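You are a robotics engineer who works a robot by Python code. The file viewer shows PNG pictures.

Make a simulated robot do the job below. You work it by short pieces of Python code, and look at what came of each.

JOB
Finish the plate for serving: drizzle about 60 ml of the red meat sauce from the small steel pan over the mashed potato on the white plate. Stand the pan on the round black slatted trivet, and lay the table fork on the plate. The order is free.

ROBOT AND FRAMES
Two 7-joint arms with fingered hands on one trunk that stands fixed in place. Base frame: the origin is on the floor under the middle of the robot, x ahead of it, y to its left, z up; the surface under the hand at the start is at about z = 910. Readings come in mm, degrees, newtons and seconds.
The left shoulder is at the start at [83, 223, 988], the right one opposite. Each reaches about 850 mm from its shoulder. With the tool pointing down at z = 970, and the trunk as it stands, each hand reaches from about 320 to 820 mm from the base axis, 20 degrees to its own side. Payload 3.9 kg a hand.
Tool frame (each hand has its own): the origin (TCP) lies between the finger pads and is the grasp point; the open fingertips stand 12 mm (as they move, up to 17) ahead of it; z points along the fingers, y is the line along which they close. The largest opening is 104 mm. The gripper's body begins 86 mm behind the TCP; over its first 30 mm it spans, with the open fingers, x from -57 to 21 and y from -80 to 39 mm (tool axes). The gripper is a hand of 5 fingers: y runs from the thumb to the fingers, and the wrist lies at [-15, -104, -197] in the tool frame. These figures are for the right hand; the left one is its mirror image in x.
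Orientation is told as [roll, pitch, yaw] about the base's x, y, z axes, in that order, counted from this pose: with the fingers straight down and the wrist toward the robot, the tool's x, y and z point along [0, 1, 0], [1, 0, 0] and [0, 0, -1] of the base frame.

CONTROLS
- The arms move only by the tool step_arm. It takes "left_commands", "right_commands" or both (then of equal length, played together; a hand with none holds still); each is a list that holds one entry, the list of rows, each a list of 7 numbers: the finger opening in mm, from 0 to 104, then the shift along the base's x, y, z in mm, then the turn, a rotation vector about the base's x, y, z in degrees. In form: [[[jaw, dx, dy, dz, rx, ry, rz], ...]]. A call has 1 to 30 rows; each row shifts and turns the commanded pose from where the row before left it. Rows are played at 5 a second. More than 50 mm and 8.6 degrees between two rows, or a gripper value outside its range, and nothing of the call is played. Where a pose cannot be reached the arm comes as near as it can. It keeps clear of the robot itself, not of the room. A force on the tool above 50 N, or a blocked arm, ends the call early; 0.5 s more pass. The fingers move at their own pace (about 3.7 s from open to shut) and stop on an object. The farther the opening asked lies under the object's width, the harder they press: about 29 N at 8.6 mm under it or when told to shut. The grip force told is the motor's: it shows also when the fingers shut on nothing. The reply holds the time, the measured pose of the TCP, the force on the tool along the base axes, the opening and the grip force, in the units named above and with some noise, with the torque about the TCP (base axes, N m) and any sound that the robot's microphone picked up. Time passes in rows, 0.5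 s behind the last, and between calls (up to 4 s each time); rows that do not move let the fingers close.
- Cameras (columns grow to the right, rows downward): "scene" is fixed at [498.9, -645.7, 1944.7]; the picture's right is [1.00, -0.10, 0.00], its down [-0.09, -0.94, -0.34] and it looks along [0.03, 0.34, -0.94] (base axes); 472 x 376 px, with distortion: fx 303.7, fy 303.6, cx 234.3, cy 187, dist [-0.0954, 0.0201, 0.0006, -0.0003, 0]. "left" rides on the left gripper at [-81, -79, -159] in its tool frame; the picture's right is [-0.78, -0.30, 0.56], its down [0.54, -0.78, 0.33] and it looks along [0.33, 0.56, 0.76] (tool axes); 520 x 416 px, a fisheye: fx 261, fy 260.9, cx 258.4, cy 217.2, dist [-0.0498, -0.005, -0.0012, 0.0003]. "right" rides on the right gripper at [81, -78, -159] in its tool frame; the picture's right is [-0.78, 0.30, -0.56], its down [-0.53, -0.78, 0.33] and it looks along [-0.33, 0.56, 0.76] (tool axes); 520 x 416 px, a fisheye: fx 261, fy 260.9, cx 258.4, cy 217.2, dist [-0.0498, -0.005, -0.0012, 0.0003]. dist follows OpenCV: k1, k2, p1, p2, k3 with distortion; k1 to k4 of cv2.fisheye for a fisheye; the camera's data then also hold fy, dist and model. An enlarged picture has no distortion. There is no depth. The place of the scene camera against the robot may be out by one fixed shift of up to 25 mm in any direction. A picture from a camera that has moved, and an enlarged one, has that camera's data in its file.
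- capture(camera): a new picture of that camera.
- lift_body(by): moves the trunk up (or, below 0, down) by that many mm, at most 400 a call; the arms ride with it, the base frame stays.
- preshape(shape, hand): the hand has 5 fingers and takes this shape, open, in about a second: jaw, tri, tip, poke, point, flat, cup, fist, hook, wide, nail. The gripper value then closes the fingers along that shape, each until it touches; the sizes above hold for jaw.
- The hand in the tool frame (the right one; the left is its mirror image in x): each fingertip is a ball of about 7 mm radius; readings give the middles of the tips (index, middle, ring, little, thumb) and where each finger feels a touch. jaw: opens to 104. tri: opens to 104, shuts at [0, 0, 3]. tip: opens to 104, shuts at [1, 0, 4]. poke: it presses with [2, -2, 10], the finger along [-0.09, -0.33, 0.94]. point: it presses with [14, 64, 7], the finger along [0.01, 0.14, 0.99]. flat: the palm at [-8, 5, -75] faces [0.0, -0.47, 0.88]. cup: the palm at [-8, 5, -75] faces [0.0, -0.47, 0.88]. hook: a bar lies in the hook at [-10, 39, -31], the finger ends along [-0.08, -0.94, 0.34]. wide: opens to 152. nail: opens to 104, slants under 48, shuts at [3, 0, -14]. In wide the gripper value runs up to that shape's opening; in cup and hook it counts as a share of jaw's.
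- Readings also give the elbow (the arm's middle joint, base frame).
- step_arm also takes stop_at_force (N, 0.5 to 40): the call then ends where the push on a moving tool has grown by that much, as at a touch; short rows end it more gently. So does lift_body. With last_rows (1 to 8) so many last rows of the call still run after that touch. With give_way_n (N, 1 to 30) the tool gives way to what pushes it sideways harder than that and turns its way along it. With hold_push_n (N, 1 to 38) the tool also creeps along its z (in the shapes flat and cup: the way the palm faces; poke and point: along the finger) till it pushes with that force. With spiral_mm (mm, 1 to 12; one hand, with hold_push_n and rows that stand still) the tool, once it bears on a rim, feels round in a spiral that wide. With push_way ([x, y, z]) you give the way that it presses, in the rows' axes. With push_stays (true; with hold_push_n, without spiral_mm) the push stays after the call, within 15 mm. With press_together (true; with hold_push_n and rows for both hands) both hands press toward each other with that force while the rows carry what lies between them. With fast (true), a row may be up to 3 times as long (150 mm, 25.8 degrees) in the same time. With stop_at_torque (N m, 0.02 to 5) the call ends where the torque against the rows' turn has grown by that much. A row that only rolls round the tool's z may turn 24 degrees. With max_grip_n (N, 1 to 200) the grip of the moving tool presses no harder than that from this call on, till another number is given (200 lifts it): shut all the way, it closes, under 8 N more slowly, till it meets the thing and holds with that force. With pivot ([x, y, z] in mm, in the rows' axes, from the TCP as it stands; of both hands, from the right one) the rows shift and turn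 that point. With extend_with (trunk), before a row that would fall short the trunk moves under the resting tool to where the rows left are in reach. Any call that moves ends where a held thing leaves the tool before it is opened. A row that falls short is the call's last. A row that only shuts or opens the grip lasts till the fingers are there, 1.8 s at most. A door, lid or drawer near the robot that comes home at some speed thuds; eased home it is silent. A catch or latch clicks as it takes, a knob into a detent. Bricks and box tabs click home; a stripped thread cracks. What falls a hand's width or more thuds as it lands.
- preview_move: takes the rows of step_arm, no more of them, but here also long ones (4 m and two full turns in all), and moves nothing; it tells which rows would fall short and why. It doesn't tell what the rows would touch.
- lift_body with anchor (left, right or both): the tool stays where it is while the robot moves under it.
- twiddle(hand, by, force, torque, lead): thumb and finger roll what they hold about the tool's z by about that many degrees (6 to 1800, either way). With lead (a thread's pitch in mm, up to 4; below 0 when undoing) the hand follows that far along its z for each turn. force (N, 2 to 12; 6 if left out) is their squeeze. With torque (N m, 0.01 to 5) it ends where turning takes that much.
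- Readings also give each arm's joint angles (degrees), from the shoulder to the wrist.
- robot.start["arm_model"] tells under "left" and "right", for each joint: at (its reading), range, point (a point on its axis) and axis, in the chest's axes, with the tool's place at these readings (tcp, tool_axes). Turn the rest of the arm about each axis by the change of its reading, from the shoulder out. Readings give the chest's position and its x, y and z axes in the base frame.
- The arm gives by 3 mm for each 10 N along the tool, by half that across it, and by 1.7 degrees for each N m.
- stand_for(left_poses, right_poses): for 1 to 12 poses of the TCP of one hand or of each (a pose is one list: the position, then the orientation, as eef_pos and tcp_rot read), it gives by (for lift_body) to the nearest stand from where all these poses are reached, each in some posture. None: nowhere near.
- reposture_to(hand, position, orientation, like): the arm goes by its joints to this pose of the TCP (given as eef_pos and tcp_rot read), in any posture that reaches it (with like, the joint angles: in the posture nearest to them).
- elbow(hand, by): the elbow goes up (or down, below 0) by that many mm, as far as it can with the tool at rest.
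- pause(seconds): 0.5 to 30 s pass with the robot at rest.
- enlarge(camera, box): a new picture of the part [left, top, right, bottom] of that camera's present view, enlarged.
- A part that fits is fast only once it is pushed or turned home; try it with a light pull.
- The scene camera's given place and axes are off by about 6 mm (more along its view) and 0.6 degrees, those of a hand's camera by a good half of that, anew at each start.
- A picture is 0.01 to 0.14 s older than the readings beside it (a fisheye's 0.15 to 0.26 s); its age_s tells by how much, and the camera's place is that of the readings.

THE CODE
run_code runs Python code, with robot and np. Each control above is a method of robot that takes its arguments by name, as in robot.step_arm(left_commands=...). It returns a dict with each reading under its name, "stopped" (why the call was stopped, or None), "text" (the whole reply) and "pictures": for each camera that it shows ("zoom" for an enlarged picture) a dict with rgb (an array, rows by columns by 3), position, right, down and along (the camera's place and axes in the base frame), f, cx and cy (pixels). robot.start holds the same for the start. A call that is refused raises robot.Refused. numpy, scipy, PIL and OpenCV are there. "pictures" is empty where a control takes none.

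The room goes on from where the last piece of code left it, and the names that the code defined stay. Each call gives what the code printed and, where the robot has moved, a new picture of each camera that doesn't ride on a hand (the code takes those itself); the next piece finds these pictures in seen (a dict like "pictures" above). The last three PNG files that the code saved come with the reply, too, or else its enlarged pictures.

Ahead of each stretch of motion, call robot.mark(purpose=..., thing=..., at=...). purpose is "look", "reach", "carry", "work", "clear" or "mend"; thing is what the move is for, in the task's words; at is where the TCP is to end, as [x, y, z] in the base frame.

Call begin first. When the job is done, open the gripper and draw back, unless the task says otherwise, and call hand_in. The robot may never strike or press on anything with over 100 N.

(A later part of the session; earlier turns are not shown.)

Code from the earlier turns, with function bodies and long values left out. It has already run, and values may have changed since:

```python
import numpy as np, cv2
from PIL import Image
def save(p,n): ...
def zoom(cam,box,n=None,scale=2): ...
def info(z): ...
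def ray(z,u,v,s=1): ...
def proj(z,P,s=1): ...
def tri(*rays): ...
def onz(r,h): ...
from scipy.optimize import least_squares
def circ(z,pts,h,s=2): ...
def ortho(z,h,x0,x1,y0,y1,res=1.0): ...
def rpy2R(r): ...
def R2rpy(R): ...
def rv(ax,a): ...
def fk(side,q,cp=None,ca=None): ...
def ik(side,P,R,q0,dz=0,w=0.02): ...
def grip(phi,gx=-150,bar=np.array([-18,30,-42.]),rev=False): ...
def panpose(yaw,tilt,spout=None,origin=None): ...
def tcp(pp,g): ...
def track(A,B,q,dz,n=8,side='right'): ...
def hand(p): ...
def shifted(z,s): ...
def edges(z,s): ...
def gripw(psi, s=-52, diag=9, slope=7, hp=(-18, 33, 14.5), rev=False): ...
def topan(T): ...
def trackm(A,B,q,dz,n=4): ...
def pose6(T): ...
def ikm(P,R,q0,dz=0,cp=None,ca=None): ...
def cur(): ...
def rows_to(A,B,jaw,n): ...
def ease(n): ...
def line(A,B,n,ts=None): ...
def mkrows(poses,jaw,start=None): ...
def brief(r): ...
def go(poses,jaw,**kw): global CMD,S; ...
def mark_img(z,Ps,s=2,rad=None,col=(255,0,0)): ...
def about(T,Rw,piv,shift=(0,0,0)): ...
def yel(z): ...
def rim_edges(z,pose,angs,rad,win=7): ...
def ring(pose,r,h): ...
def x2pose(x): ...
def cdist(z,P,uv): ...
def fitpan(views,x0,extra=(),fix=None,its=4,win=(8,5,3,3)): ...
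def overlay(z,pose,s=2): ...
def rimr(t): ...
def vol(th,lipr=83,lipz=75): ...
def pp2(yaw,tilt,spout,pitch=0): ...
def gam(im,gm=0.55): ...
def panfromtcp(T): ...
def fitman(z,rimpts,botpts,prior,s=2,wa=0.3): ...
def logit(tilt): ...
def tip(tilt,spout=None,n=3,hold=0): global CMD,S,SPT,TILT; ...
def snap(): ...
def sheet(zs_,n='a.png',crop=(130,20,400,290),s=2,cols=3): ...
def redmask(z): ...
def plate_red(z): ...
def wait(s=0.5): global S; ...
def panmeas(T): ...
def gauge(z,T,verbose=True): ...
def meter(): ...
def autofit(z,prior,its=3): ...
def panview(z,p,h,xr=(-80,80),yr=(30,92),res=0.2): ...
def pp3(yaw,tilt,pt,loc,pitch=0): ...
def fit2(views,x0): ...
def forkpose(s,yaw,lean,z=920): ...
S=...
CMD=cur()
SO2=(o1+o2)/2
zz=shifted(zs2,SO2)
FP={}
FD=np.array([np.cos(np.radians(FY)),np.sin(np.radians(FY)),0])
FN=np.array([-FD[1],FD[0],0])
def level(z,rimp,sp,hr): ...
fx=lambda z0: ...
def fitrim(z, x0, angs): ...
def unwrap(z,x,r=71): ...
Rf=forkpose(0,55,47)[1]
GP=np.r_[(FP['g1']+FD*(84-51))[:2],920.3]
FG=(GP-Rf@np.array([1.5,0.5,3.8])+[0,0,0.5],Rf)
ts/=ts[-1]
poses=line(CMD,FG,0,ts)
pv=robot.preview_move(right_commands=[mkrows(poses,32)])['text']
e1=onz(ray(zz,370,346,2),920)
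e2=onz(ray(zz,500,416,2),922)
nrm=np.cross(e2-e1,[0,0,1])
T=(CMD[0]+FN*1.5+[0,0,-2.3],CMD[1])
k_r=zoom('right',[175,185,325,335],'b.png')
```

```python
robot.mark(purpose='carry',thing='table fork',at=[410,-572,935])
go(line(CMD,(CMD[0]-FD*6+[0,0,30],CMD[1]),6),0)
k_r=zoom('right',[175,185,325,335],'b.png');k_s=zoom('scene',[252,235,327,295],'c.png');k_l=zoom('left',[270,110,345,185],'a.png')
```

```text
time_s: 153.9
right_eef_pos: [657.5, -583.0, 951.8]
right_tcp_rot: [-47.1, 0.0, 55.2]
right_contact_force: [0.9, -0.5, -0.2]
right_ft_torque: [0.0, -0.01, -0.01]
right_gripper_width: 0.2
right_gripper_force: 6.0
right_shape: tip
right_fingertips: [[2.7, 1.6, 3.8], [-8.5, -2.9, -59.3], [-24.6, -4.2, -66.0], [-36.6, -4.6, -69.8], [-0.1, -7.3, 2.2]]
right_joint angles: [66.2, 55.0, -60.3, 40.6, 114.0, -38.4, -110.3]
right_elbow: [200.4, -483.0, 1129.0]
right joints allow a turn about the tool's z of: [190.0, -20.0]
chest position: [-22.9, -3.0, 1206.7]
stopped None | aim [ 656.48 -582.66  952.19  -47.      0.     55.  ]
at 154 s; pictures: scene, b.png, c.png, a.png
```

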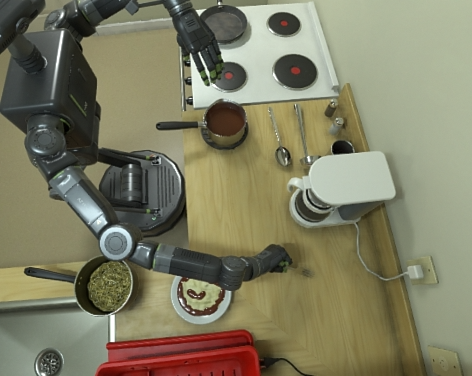

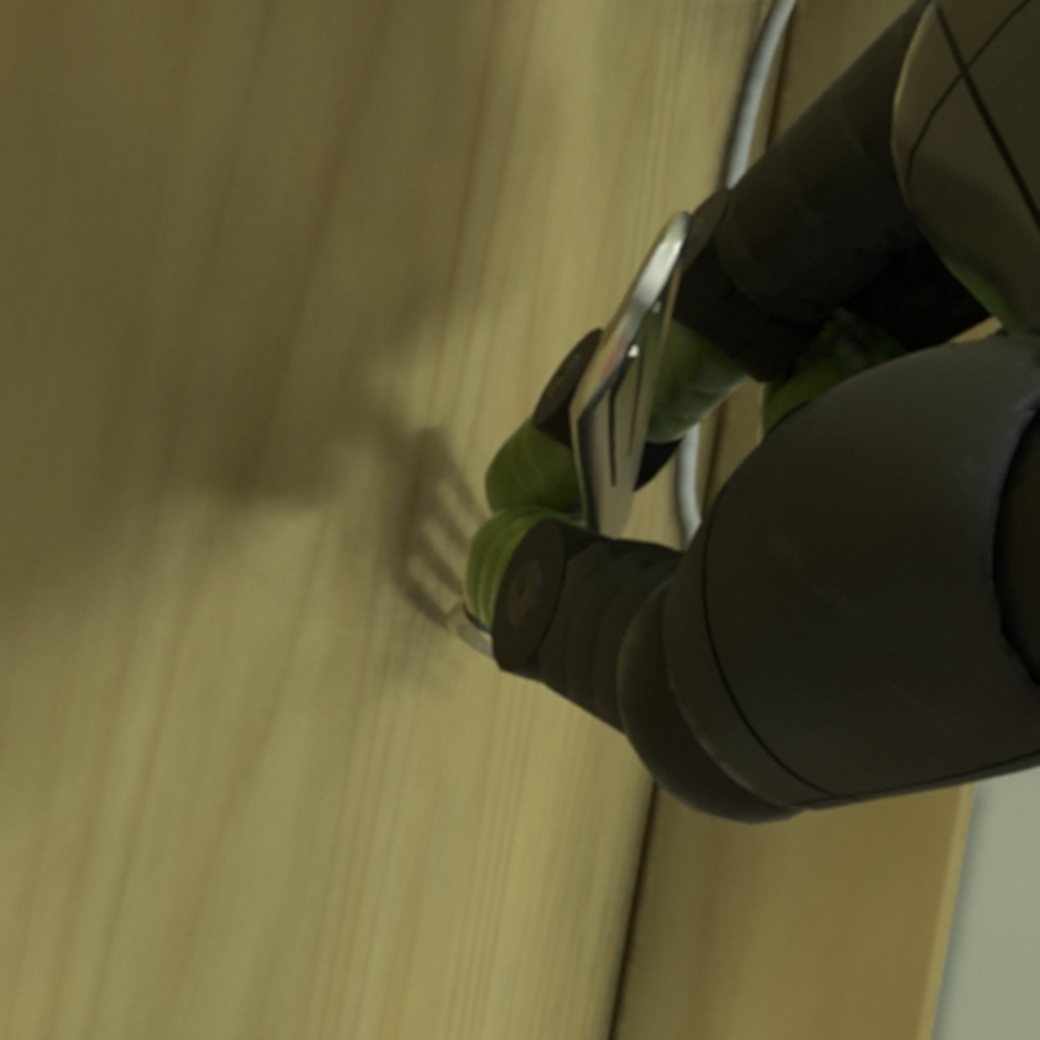

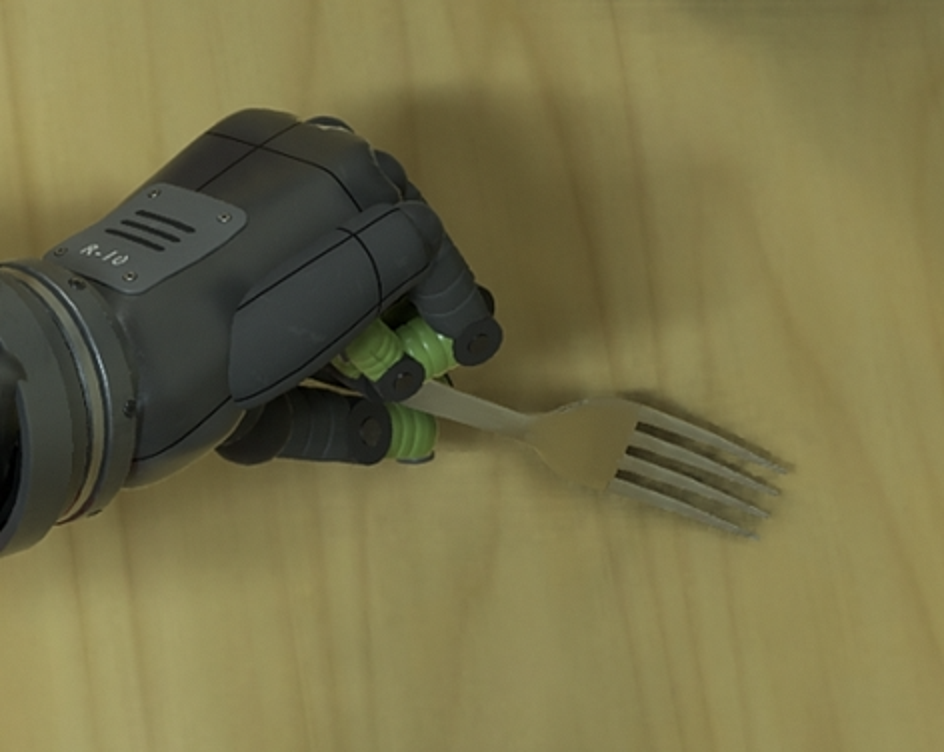

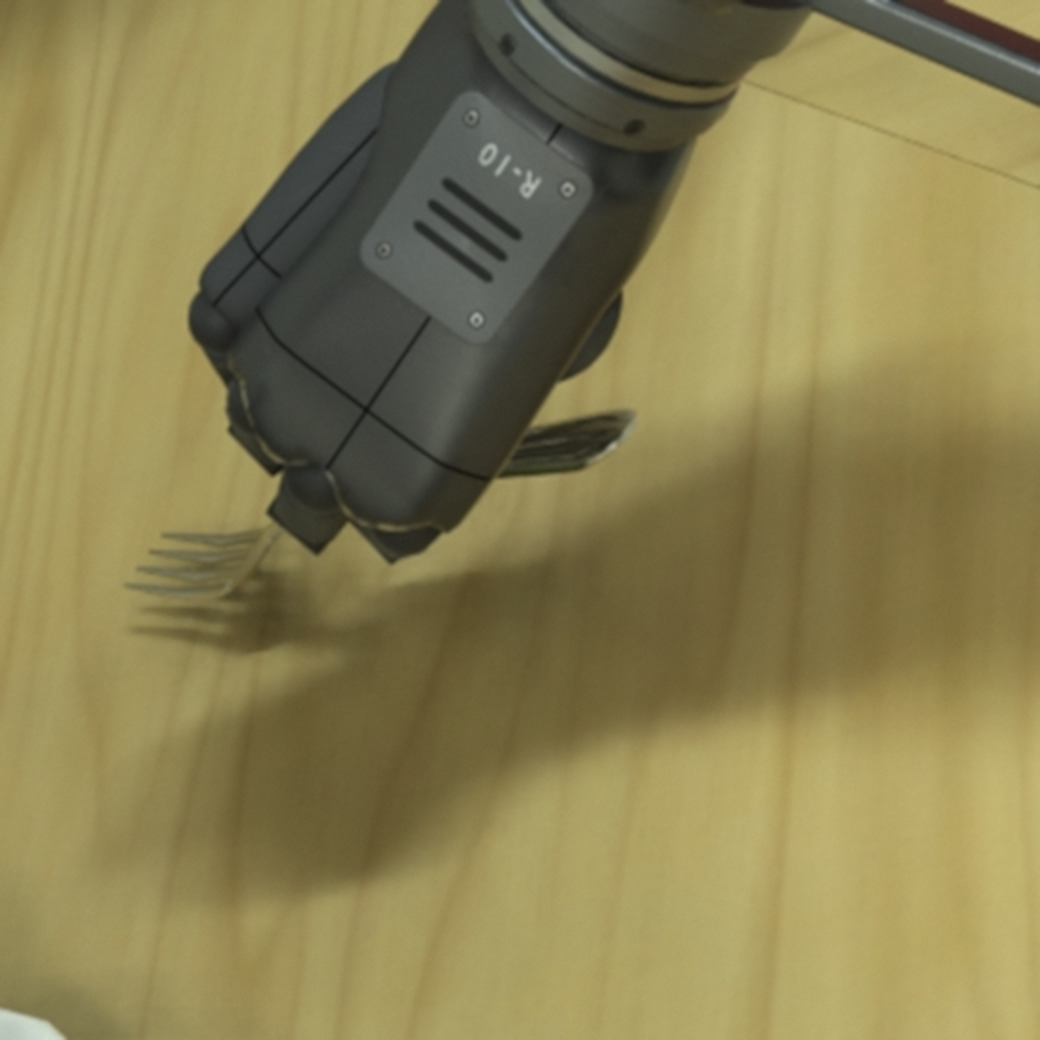

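```python
CMD=cur();E_=CMD[0]-FD*130+FN*6;E_[2]=923
robot.mark(purpose='mend',thing='table fork',at=[float(v) for v in E_])
poses=[]
for t in ease(13):
    p=CMD[0]+(E_-CMD[0])*t;p[2]=923+(CMD[0][2]-923)*(1-t)**2.2;poses.append((p,CMD[1]))
pv=robot.preview_move(right_commands=[mkrows(poses,0)])['text'];print(pv[:100])
cam=E_+CMD[1]@np.array([81,-78,-159]);print('camera',cam)
if pv.startswith('every row'):
    go(poses+[poses[-1]]*2,[0]*13+[34]*2)
k_r=zoom('right',[175,185,325,335],'b.png');k_s=zoom('scene',[205,205,305,285],'c.png')
```

```text
every row is in reach
right fingertips at the last pose, as now bent (base frame): [[549.0, -512.0, 
camera [ 362.07 -479.55  971.9 ]
time_s: 157.8
right_eef_pos: [547.0, -514.4, 924.8]
right_tcp_rot: [-47.1, -0.1, 55.0]
right_contact_force: [-0.4, -0.4, 0.3]
right_mean force: [-0.07, 0.12, 0.13]
right_ft_torque: [-0.02, 0.03, -0.01]
right_gripper_width: 34.2
right_gripper_force: 0.1
right_shape: tip
right_fingertips: [[0.6, 24.2, 4.0], [-8.9, -4.2, -47.1], [-24.6, -7.3, -55.0], [-37.3, -8.6, -61.7], [-0.2, -25.0, 3.2]]
right_joint angles: [57.3, 78.6, -74.1, 86.6, 93.8, -15.5, -71.5]
right_elbow: [87.9, -537.6, 1166.0]
right joints allow a turn about the tool's z of: [0.0, -200.0]
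chest position: [-23.1, -3.7, 1207.8]
stopped None | aim [ 547.51 -513.44  923.    -47.1     0.     55.2 ]
at 158 s; pictures: scene, b.png, c.png
```

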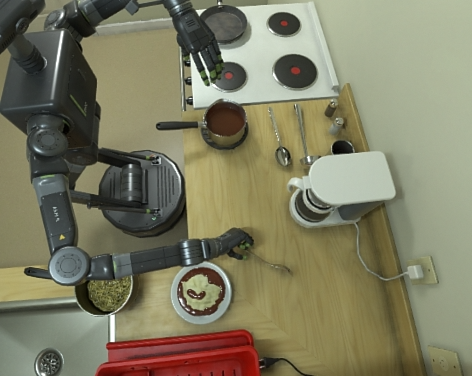

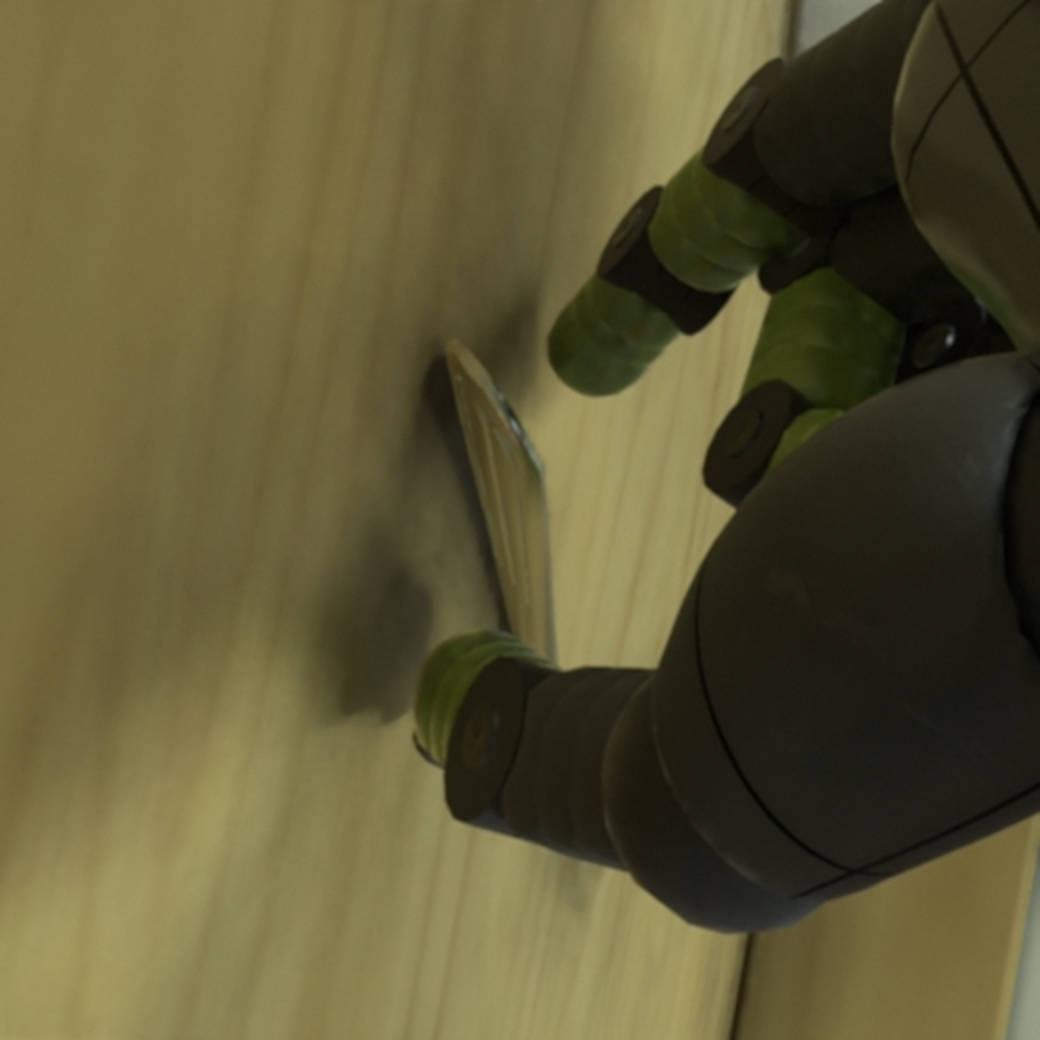

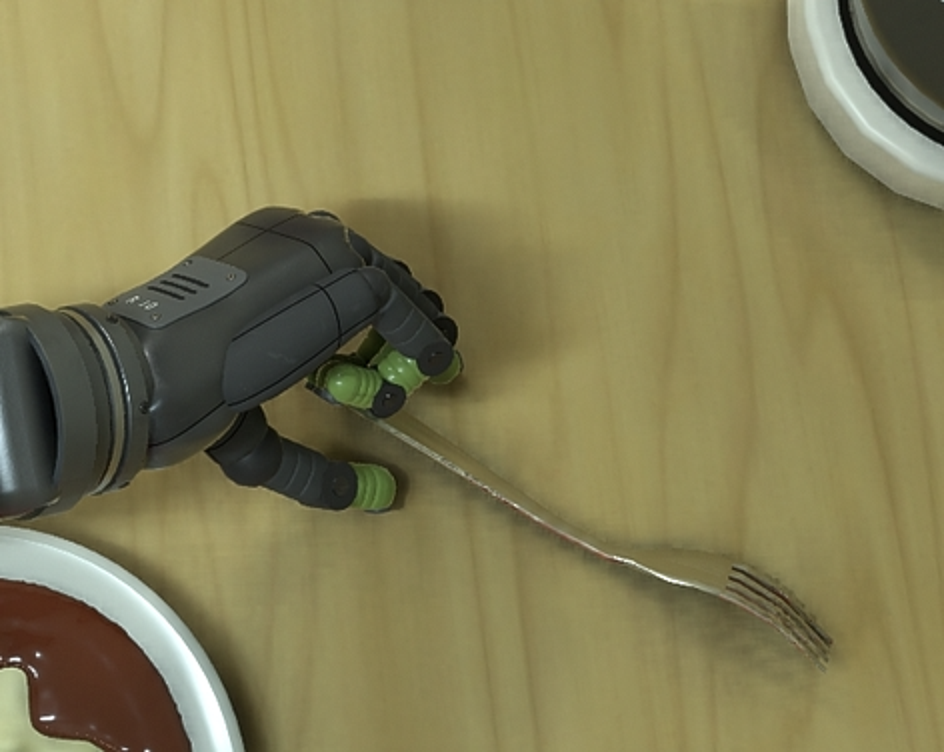

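```python
k_r=zoom('right',[200,205,310,315],'b.png');k_s=zoom('scene',[222,222,302,286],'c.png');k_l=zoom('left',[285,115,365,195],'a.png')
```

```text
at 158 s; pictures: b.png, c.png, a.png
```

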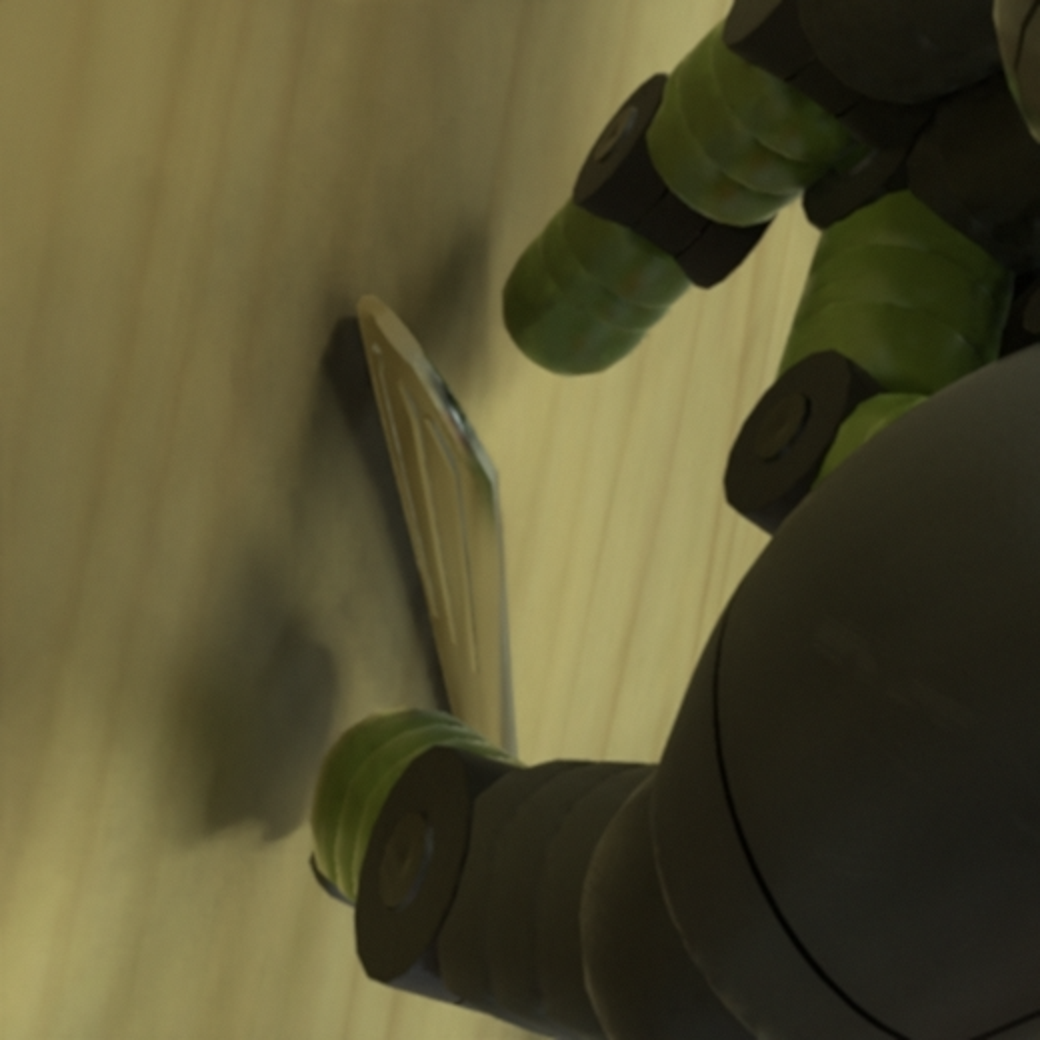

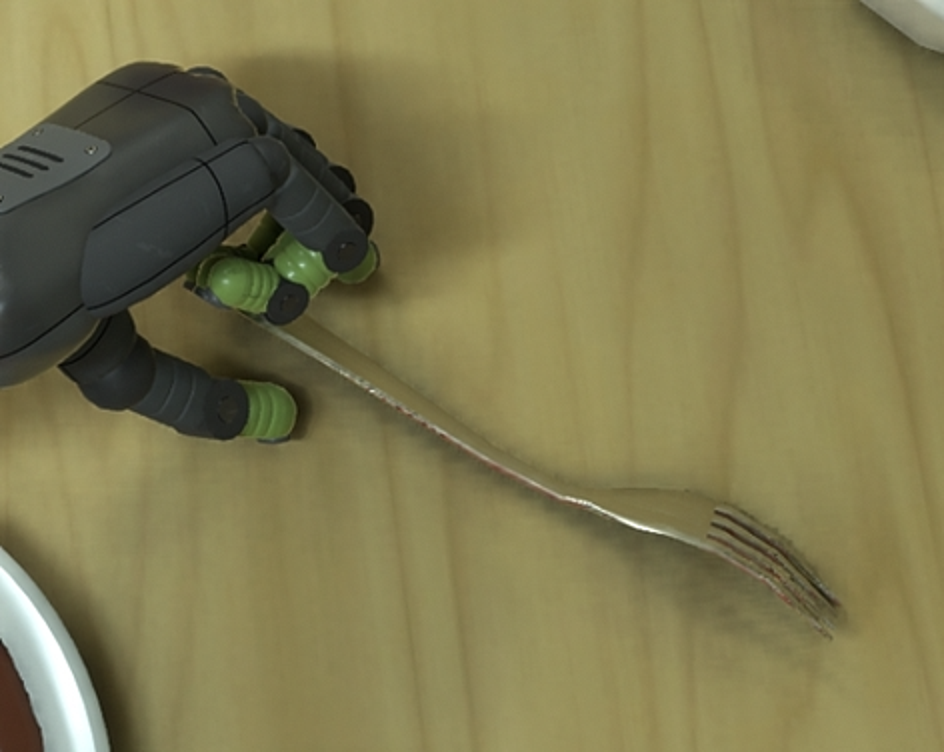

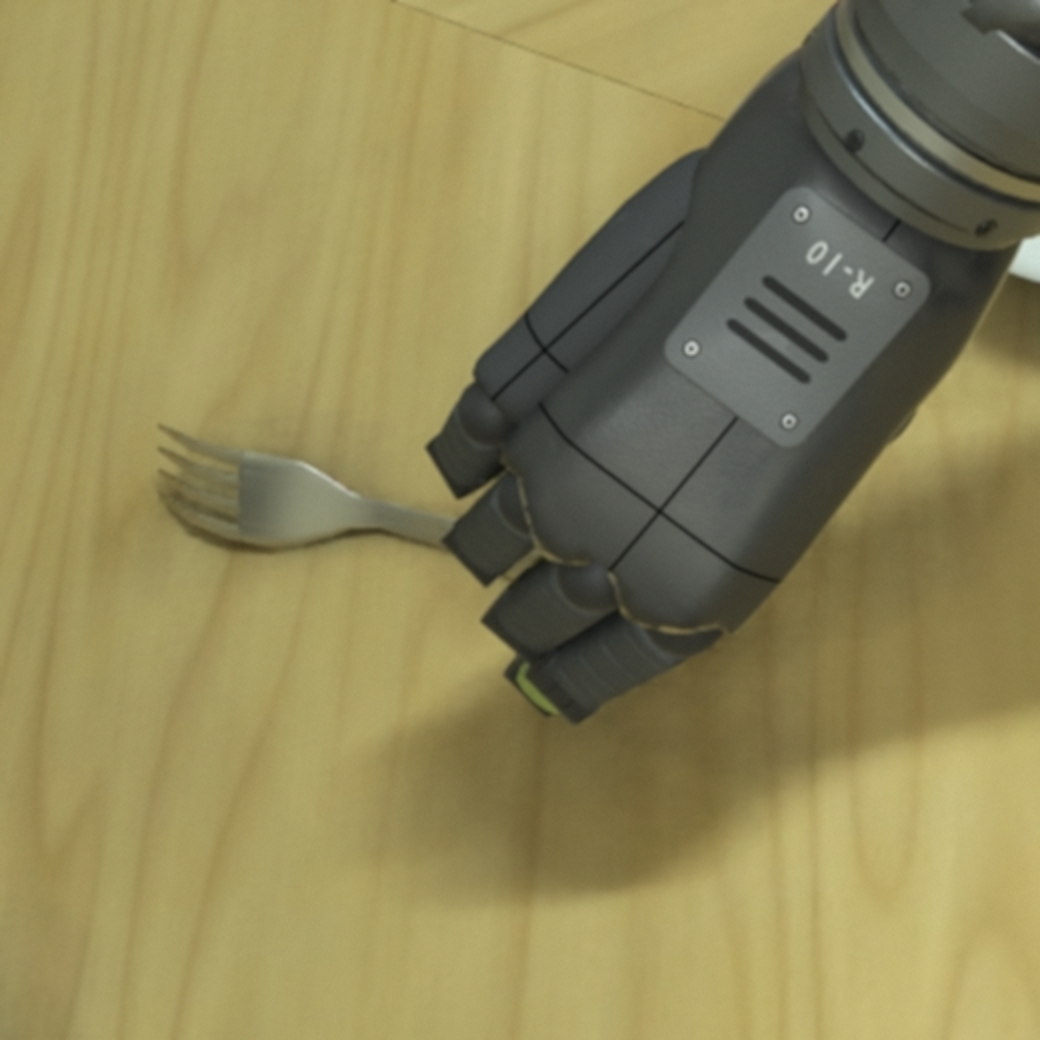

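```python
CMD=cur();Pn,Rn=CMD;tips=np.array([S['right_fingertips'][0],S['right_fingertips'][4]])@Rn.T+Pn
print(proj(shifted(k_s,SO2),tips,2),proj(k_r,tips,2))
F0=np.array([FD,FN,[0,0,1]]).T;O0=np.r_[(FP['g1']-FD*51)[:2],910.]
M={k:(v-O0)@F0 for k,v in FP.items()}
M['t4']=(onz(ray(zz,780,602,2),921)-O0)@F0;M['g1c']=(onz(ray(zz,319,334,2),919.4)-O0)@F0
for k in M: M[k][2]-=0.6
prof_=lambda s:np.interp(s,[0,10,51,85,105,116,140,156,198],[4.5,4.5,8.5,11.3,12.5,12,4.5,2.5,10.5])
def edge_model(pts): 
    P=np.array([(onz(ray(zz,u,v,2),918)-O0)@F0 for u,v in pts]);P[:,2]=prof_(P[:,0])-1.2;return P
EU=edge_model([(195,257),(260,287),(320,321),(370,346),(440,384),(500,416),(545,436),(610,440),(655,463)]);EL=edge_model([(172,318),(240,343),(305,367),(350,383),(425,411),(490,437),(528,461),(575,518),(625,543)])
print(M);print(EU,EL)
ks=shifted(k_s,SO2)
def pl_dist(z,P,uv):
    C=proj(z,P,2);out=[]
    for q_ in np.array(uv,float):
        a_,b_=C[:-1],C[1:];t=np.clip(((q_-a_)*(b_-a_)).sum(1)/((b_-a_)**2).sum(1),0,1);e=q_-(a_+t[:,None]*(b_-a_));i=np.argmin((e**2).sum(1));d=(b_-a_)[i];out.append((e[i,0]*d[1]-e[i,1]*d[0])/np.linalg.norm(d))
    return np.array(out)
def f(x):
    o,R=x2pose(x);W=lambda P:o+np.atleast_2d(P)@R.T
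    r1=[(proj(ks,W(M[k]),2)[0]-uv)*0.28 for k,uv in [('t1',(833,639)),('t4',(841,608))]]
    r2=[(proj(k_r,W(M[k]),2)[0]-uv)*0.09 for k,uv in [('g1',(455,643)),('g1b',(437,617)),('g1c',(477,678)),('g0',(402,385))]]
    return np.concatenate(r1+r2+[0.28*pl_dist(ks,W(EU),[(330,365),(400,407),(480,457),(560,497),(640,527),(700,545)]),0.28*pl_dist(ks,W(EL),[(320,326),(400,386),(480,443),(690,493)]),0.09*pl_dist(k_r,W(EU),[(495,490),(502,600),(510,740)]),0.09*pl_dist(k_r,W(EL),[(408,500),(453,700)])])
s_=least_squares(f,[537,-505,922,115,0,-33]);xf=s_.x;print(xf,np.abs(s_.fun).mean());FO,FR=x2pose(xf)
print(FO+EU@FR.T);print(FO+EL@FR.T)
```

```text
[[362.34 266.07]
 [281.19 415.53]] [[583.69 306.56]
 [416.59 823.33]]
{'end': array([-0.02, -0.75,  4.9 ]), 'g0': array([7.02, 0.04, 4.8 ]), 'g1': array([51. , -0. ,  8.8]), 'g1b': array([51.09, -3.4 ,  9.  ]), 'neck': array([114.51,   0.04,  12.1 ]), 't1': array([198.44,   7.45,  10.7 ]), 't2': array([198.52,   1.05,  10.5 ]), 'root': array([155.83,  -8.88,   2.3 ]), 't4': array([198.47, -12.21,  10.4 ]), 'g1c': array([50.89,  3.62,  8.8 ])}
[[  9.33   9.52   3.3 ]
 [ 30.16   9.31   5.27]
 [ 49.97   7.47   7.2 ]
 [ 65.99   6.81   8.53]
 [ 88.61   5.08  10.32]
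 [107.81   3.7   11.17]
 [121.78   3.83   8.99]
 [139.51  10.48   3.45]
 [153.62   9.77   1.6 ]] [[  9.73  -9.58   3.3 ]
 [ 30.75  -8.08   5.32]
 [ 50.73  -6.6    7.27]
 [ 64.46  -5.45   8.41]
 [ 87.31  -3.94  10.24]
 [107.28  -3.04  11.2 ]
 [119.7   -4.83   9.64]
 [137.58 -14.21   4.06]
 [153.11 -14.8    1.66]]
[ 522.67 -495.08  920.86  127.46    0.26  -32.7 ] 0.5650908981705663
[[ 525.99 -507.21  926.37]
 [ 542.75 -519.66  924.91]
 [ 559.18 -530.71  922.18]
 [ 572.3  -539.92  920.78]
 [ 591.13 -552.44  918.21]
 [ 607.37 -562.68  916.51]
 [ 620.02 -568.84  917.88]
 [ 635.16 -578.14  926.44]
 [ 648.06 -584.16  926.94]]
[[ 532.56 -497.61  911.2 ]
 [ 548.88 -511.08  911.07]
 [ 564.37 -523.94  910.97]
 [ 575.06 -532.71  911.12]
 [ 593.01 -547.05  911.1 ]
 [ 609.11 -558.94  911.14]
 [ 620.8  -563.69  910.61]
 [ 641.32 -564.81  906.48]
 [ 655.61 -571.3   907.4 ]]
at 158 s; pictures: none, as the robot has not moved
```

```python
HC=lambda s:FO+FR@np.array([s,0,prof_(s)-1.2])
d=HC(50)-HC(15);HY=np.degrees(np.arctan2(d[1],d[0]));HD=np.array([np.cos(np.radians(HY)),np.sin(np.radians(HY)),0]);HN=np.array([-HD[1],HD[0],0]);print(HY,HC(30))
Rf=forkpose(0,HY+90,4)[1];FG=(np.r_[(HC(30)+HN*1.5)[:2],922.3],Rf)
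robot.mark(purpose='mend',thing='table fork',at=[float(v) for v in FG[0]])
T1=(FG[0]+[0,0,22],Rf);ts=ease(9);poses=line(CMD,T1,9)
for p,t in zip(poses,ts): p[0][2]=CMD[0][2]+(T1[0][2]-CMD[0][2])*t**0.6
pv=robot.preview_move(right_commands=[mkrows(poses+[FG],34)])['text'];print(pv[:100])
if pv.startswith('every row'):
    go(poses,34);S=robot.preshape(shape='tri',hand='right');print(S['right_fingertips']);CMD=cur()
    go(line(CMD,FG,0,np.arange(1,14)/13),36,stop_at_force=2)
    Pn,Rn=cur();tips=np.array(S['right_fingertips'])[[0,1,4]]@Rn.T+Pn;print(tips)
k_r=zoom('right',[200,205,310,315],'b.png');k_s=zoom('scene',[222,222,302,286],'c.png');k_l=zoom('left',[285,115,365,195],'a.png')
```

```text
-37.13397653378112 [ 545.65 -514.78  917.53]
every row is in reach
right fingertips at the last pose, as now bent (base frame): [[560.0, -493.0, 
time_s: 160.1
right_eef_pos: [543.7, -511.9, 942.2]
right_tcp_rot: [-4.1, 0.0, 53.0]
right_contact_force: [-0.4, -0.2, 0.2]
right_ft_torque: [0.02, 0.02, -0.01]
right_gripper_width: 34.2
right_gripper_force: 0.0
right_shape: tip
right_fingertips: [[0.6, 24.2, 4.0], [-8.9, -4.2, -47.1], [-24.6, -7.3, -55.0], [-37.3, -8.6, -61.7], [-0.2, -25.0, 3.2]]
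right_joint angles: [75.0, 58.6, -71.3, 44.0, 115.4, -72.0, -76.6]
right_elbow: [196.4, -492.0, 1162.1]
right joints allow a turn about the tool's z of: [190.0, -10.0]
chest position: [-22.0, -2.6, 1206.4]
stopped None | aim [ 546.56 -513.59  944.3    -4.     -0.     52.87]
[[7.9, 57.5, 3.1], [-8.8, 55.5, 3.5], [-24.6, -7.3, -55.0], [-37.3, -8.6, -61.7], [0.4, -58.4, 2.1]]
time_s: 164.3
right_eef_pos: [548.2, -512.9, 923.0]
right_tcp_rot: [-3.8, -0.2, 53.1]
right_contact_force: [-0.4, 0.6, 0.5]
right_ft_torque: [-0.02, -0.01, -0.03]
right_gripper_width: 35.3
right_gripper_force: 0.2
right_shape: tri
right_fingertips: [[7.8, 24.2, 2.7], [-8.8, 24.9, 4.2], [-24.6, -7.3, -55.0], [-36.5, -7.5, -62.3], [0.4, -25.7, 3.2]]
right_joint angles: [72.9, 57.1, -70.5, 41.2, 116.0, -71.4, -79.1]
right_elbow: [200.0, -487.1, 1150.3]
right joints allow a turn about the tool's z of: [190.0, -10.0]
chest position: [-22.0, -2.6, 1206.4]
stopped None | aim [ 546.56 -513.59  922.3    -4.      0.     52.87]
[[ 556.66 -488.97  919.87]
 [ 570.4  -498.42  919.48]
 [ 532.63 -533.33  919.69]]
at 164 s; pictures: scene, b.png, c.png, a.png
```

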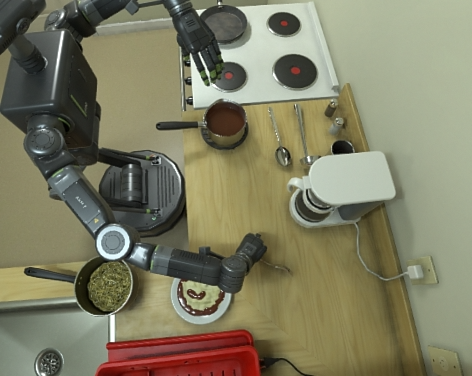

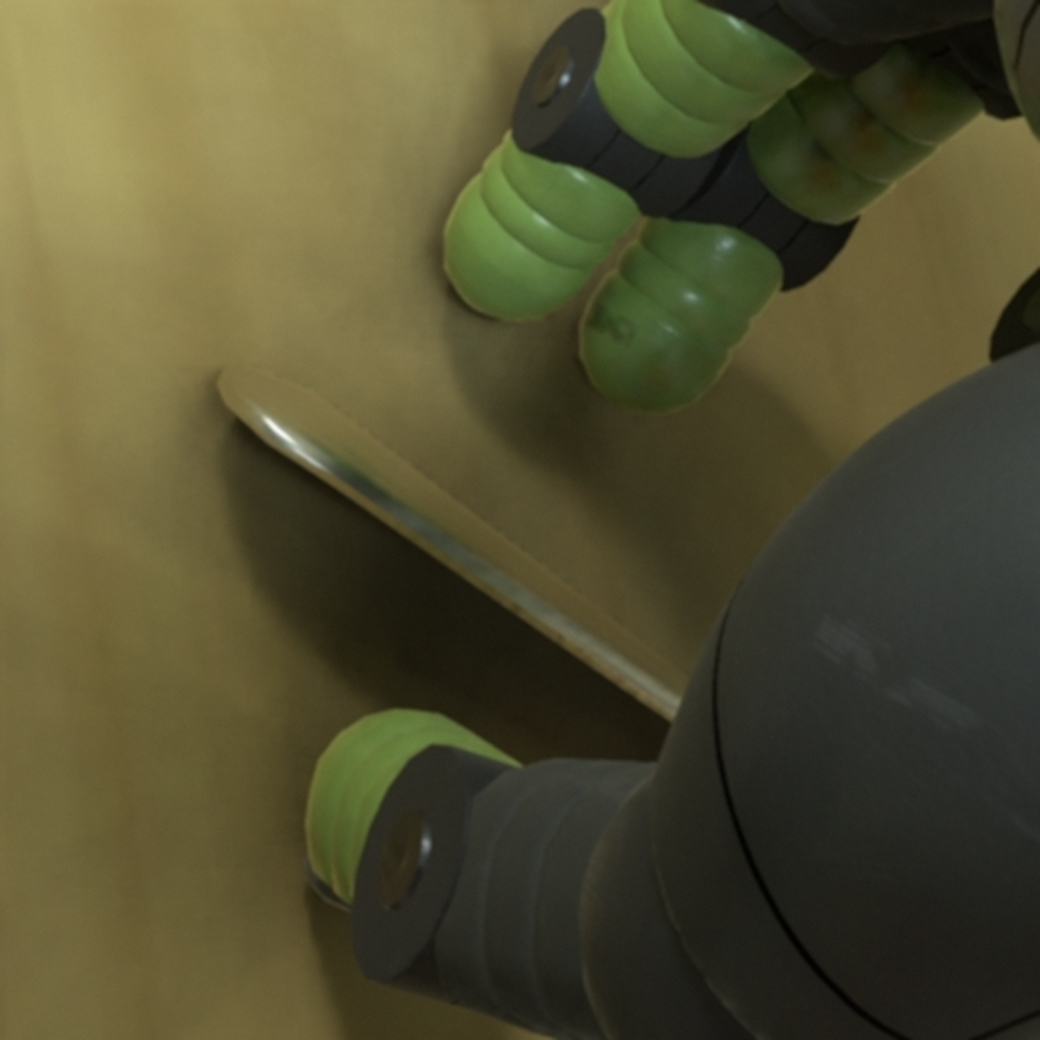

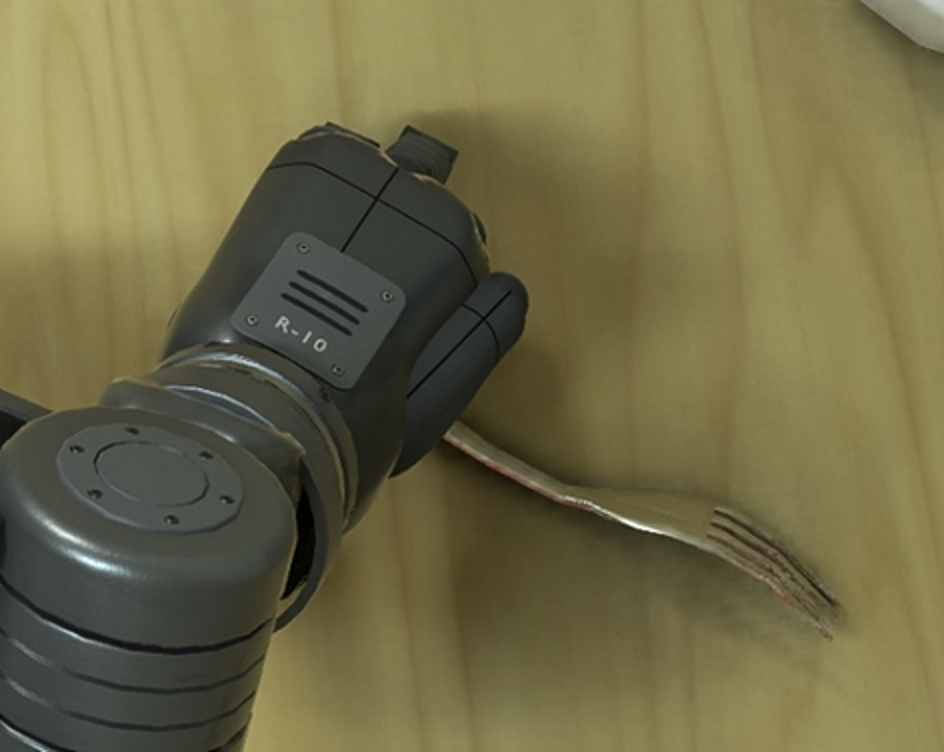

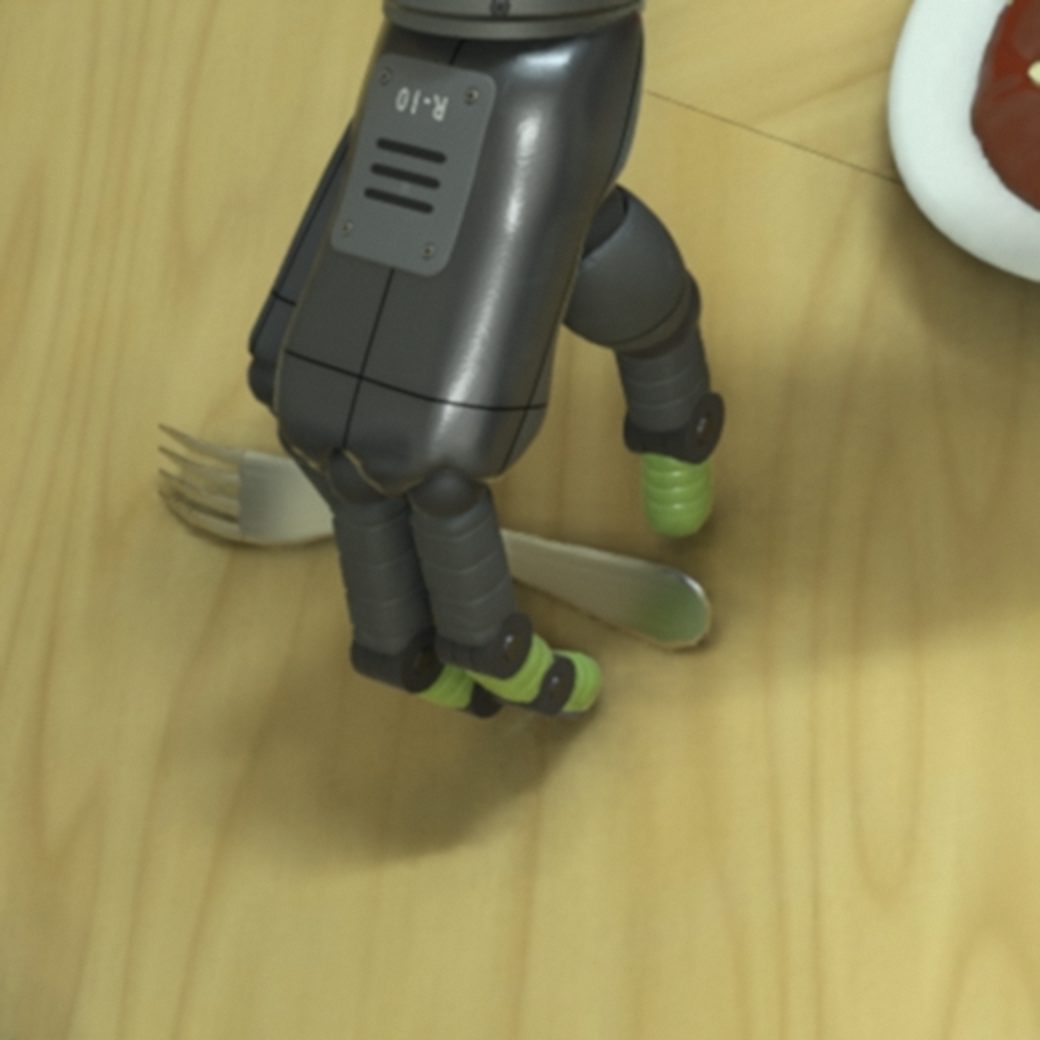

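```python
T=(CMD[0]+[0,0,-1.0],CMD[1])
go([T,T,T,T],0,max_grip_n=22)
k_r=zoom('right',[200,205,310,315],'b.png');k_s=zoom('scene',[222,222,302,286],'c.png');k_l=zoom('left',[285,115,365,195],'a.png')
```

```text
time_s: 165.5
right_eef_pos: [548.4, -512.9, 922.9]
right_tcp_rot: [-3.8, -0.2, 53.1]
right_contact_force: [0.4, 0.1, 2.1]
right_mean force: [0.35, 0.34, 0.71]
right_ft_torque: [0.01, -0.01, -0.01]
right_gripper_width: 1.3
right_gripper_force: 4.0
right_shape: tri
right_fingertips: [[8.1, 9.1, 4.8], [-8.8, 8.1, 4.1], [-24.6, -7.3, -55.0], [-36.5, -7.5, -62.3], [0.7, -10.2, 2.9]]
right_touch: [[10.7, 7.1, 10.3], [-7.8, 1.3, 8.6], -, -, [-0.3, -3.2, -0.3]]
right_joint angles: [72.9, 56.9, -70.5, 40.9, 116.0, -71.4, -79.3]
right_elbow: [203.0, -490.2, 1155.3]
right joints allow a turn about the tool's z of: [190.0, -10.0]
chest position: [-22.2, -2.4, 1206.4]
stopped None | aim [ 546.56 -513.59  921.3    -4.      0.     52.87]
at 166 s; pictures: scene, b.png, c.png, a.png
```

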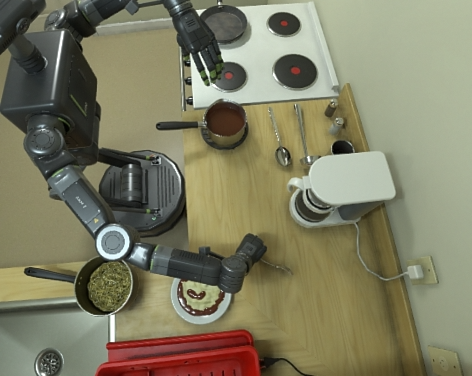

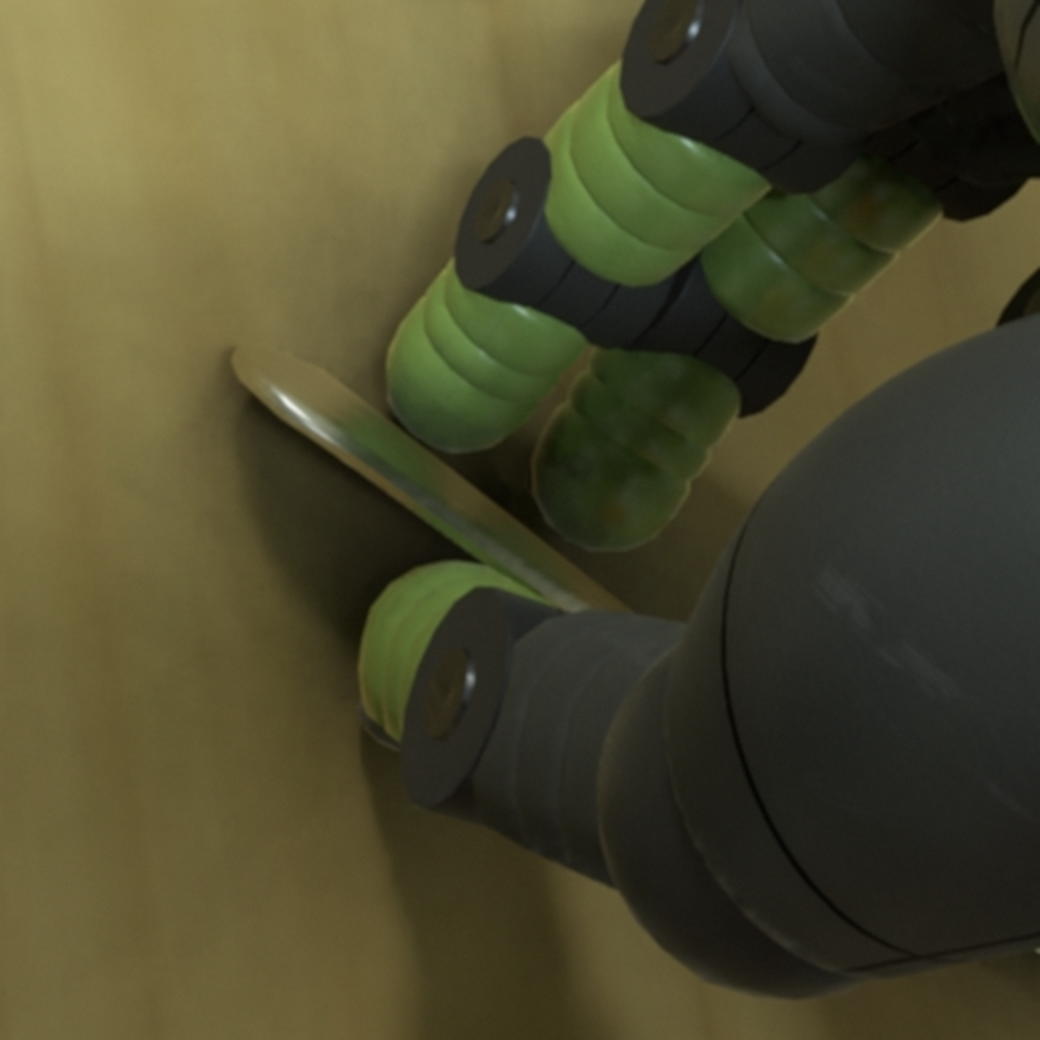

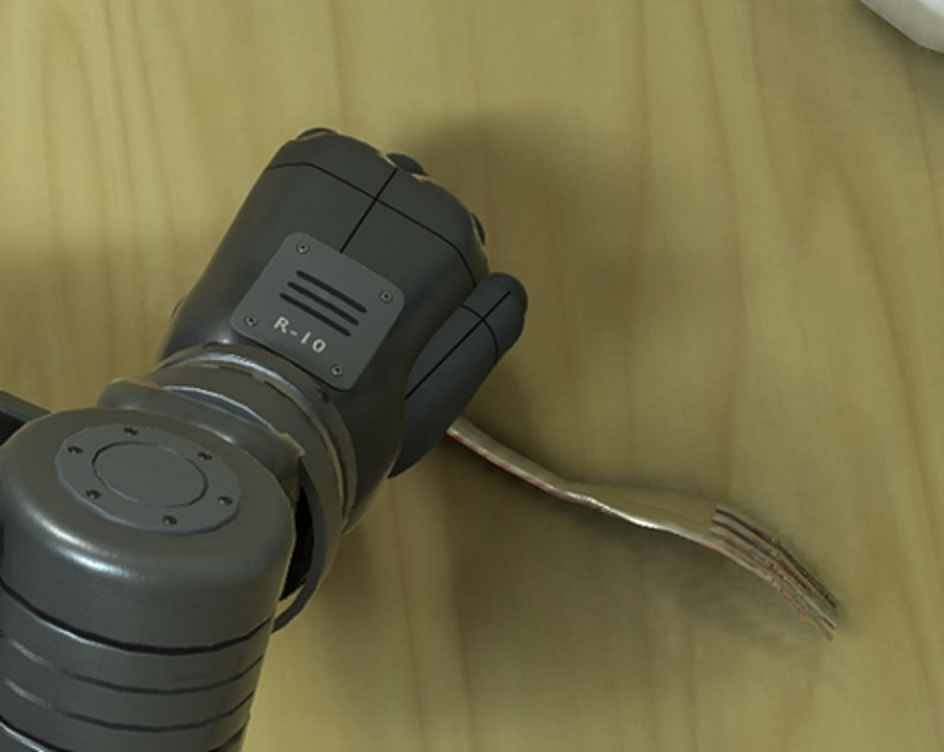

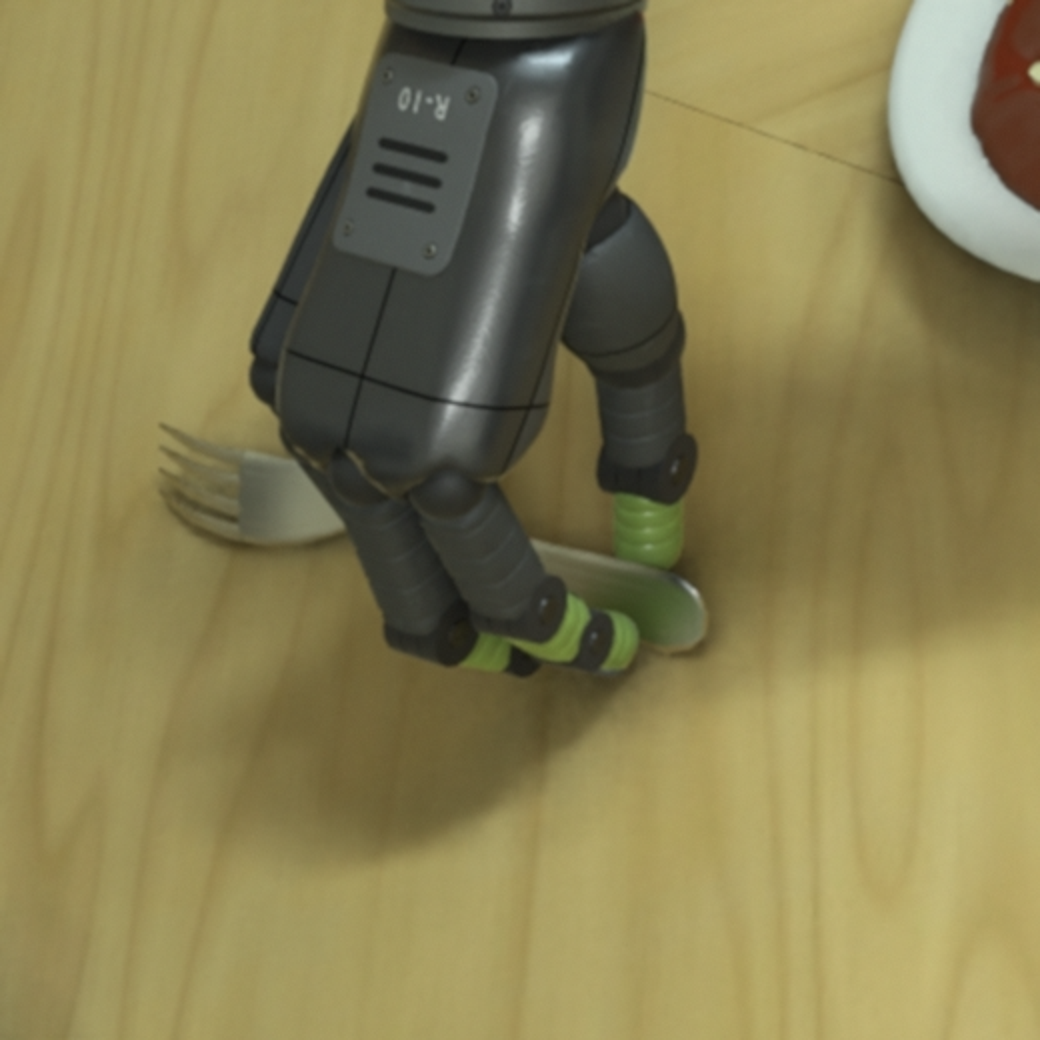

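```python
go([CMD]*3,0)
k_r=zoom('right',[200,205,310,315],'b.png');k_s=zoom('scene',[222,222,302,286],'c.png');k_l=zoom('left',[285,115,365,195],'a.png')
```

```text
time_s: 167.2
right_eef_pos: [547.7, -513.1, 922.7]
right_tcp_rot: [-3.9, -0.2, 53.1]
right_contact_force: [1.0, 0.1, 1.2]
right_mean force: [0.47, 0.32, 1.23]
right_ft_torque: [-0.02, -0.02, 0.02]
right_gripper_width: 0.0
right_gripper_force: 22.1
right_shape: tri
right_fingertips: [[8.3, 5.8, 3.7], [-6.9, 4.7, 3.5], [-24.6, -5.7, -64.8], [-37.0, -5.8, -69.5], [1.0, -6.8, 2.4]]
right_touch: [[7.7, 2.3, 3.3], [-6.6, 0.8, 2.9], -, -, [1.4, -0.2, 2.1]]
right_joint angles: [72.8, 57.1, -70.5, 41.2, 116.0, -71.3, -79.2]
right_elbow: [199.8, -485.8, 1152.5]
right joints allow a turn about the tool's z of: [190.0, -10.0]
chest position: [-22.2, -2.4, 1206.4]
stopped None | aim [ 546.56 -513.59  921.3    -4.      0.     52.87]
at 167 s; pictures: scene, b.png, c.png, a.png
```

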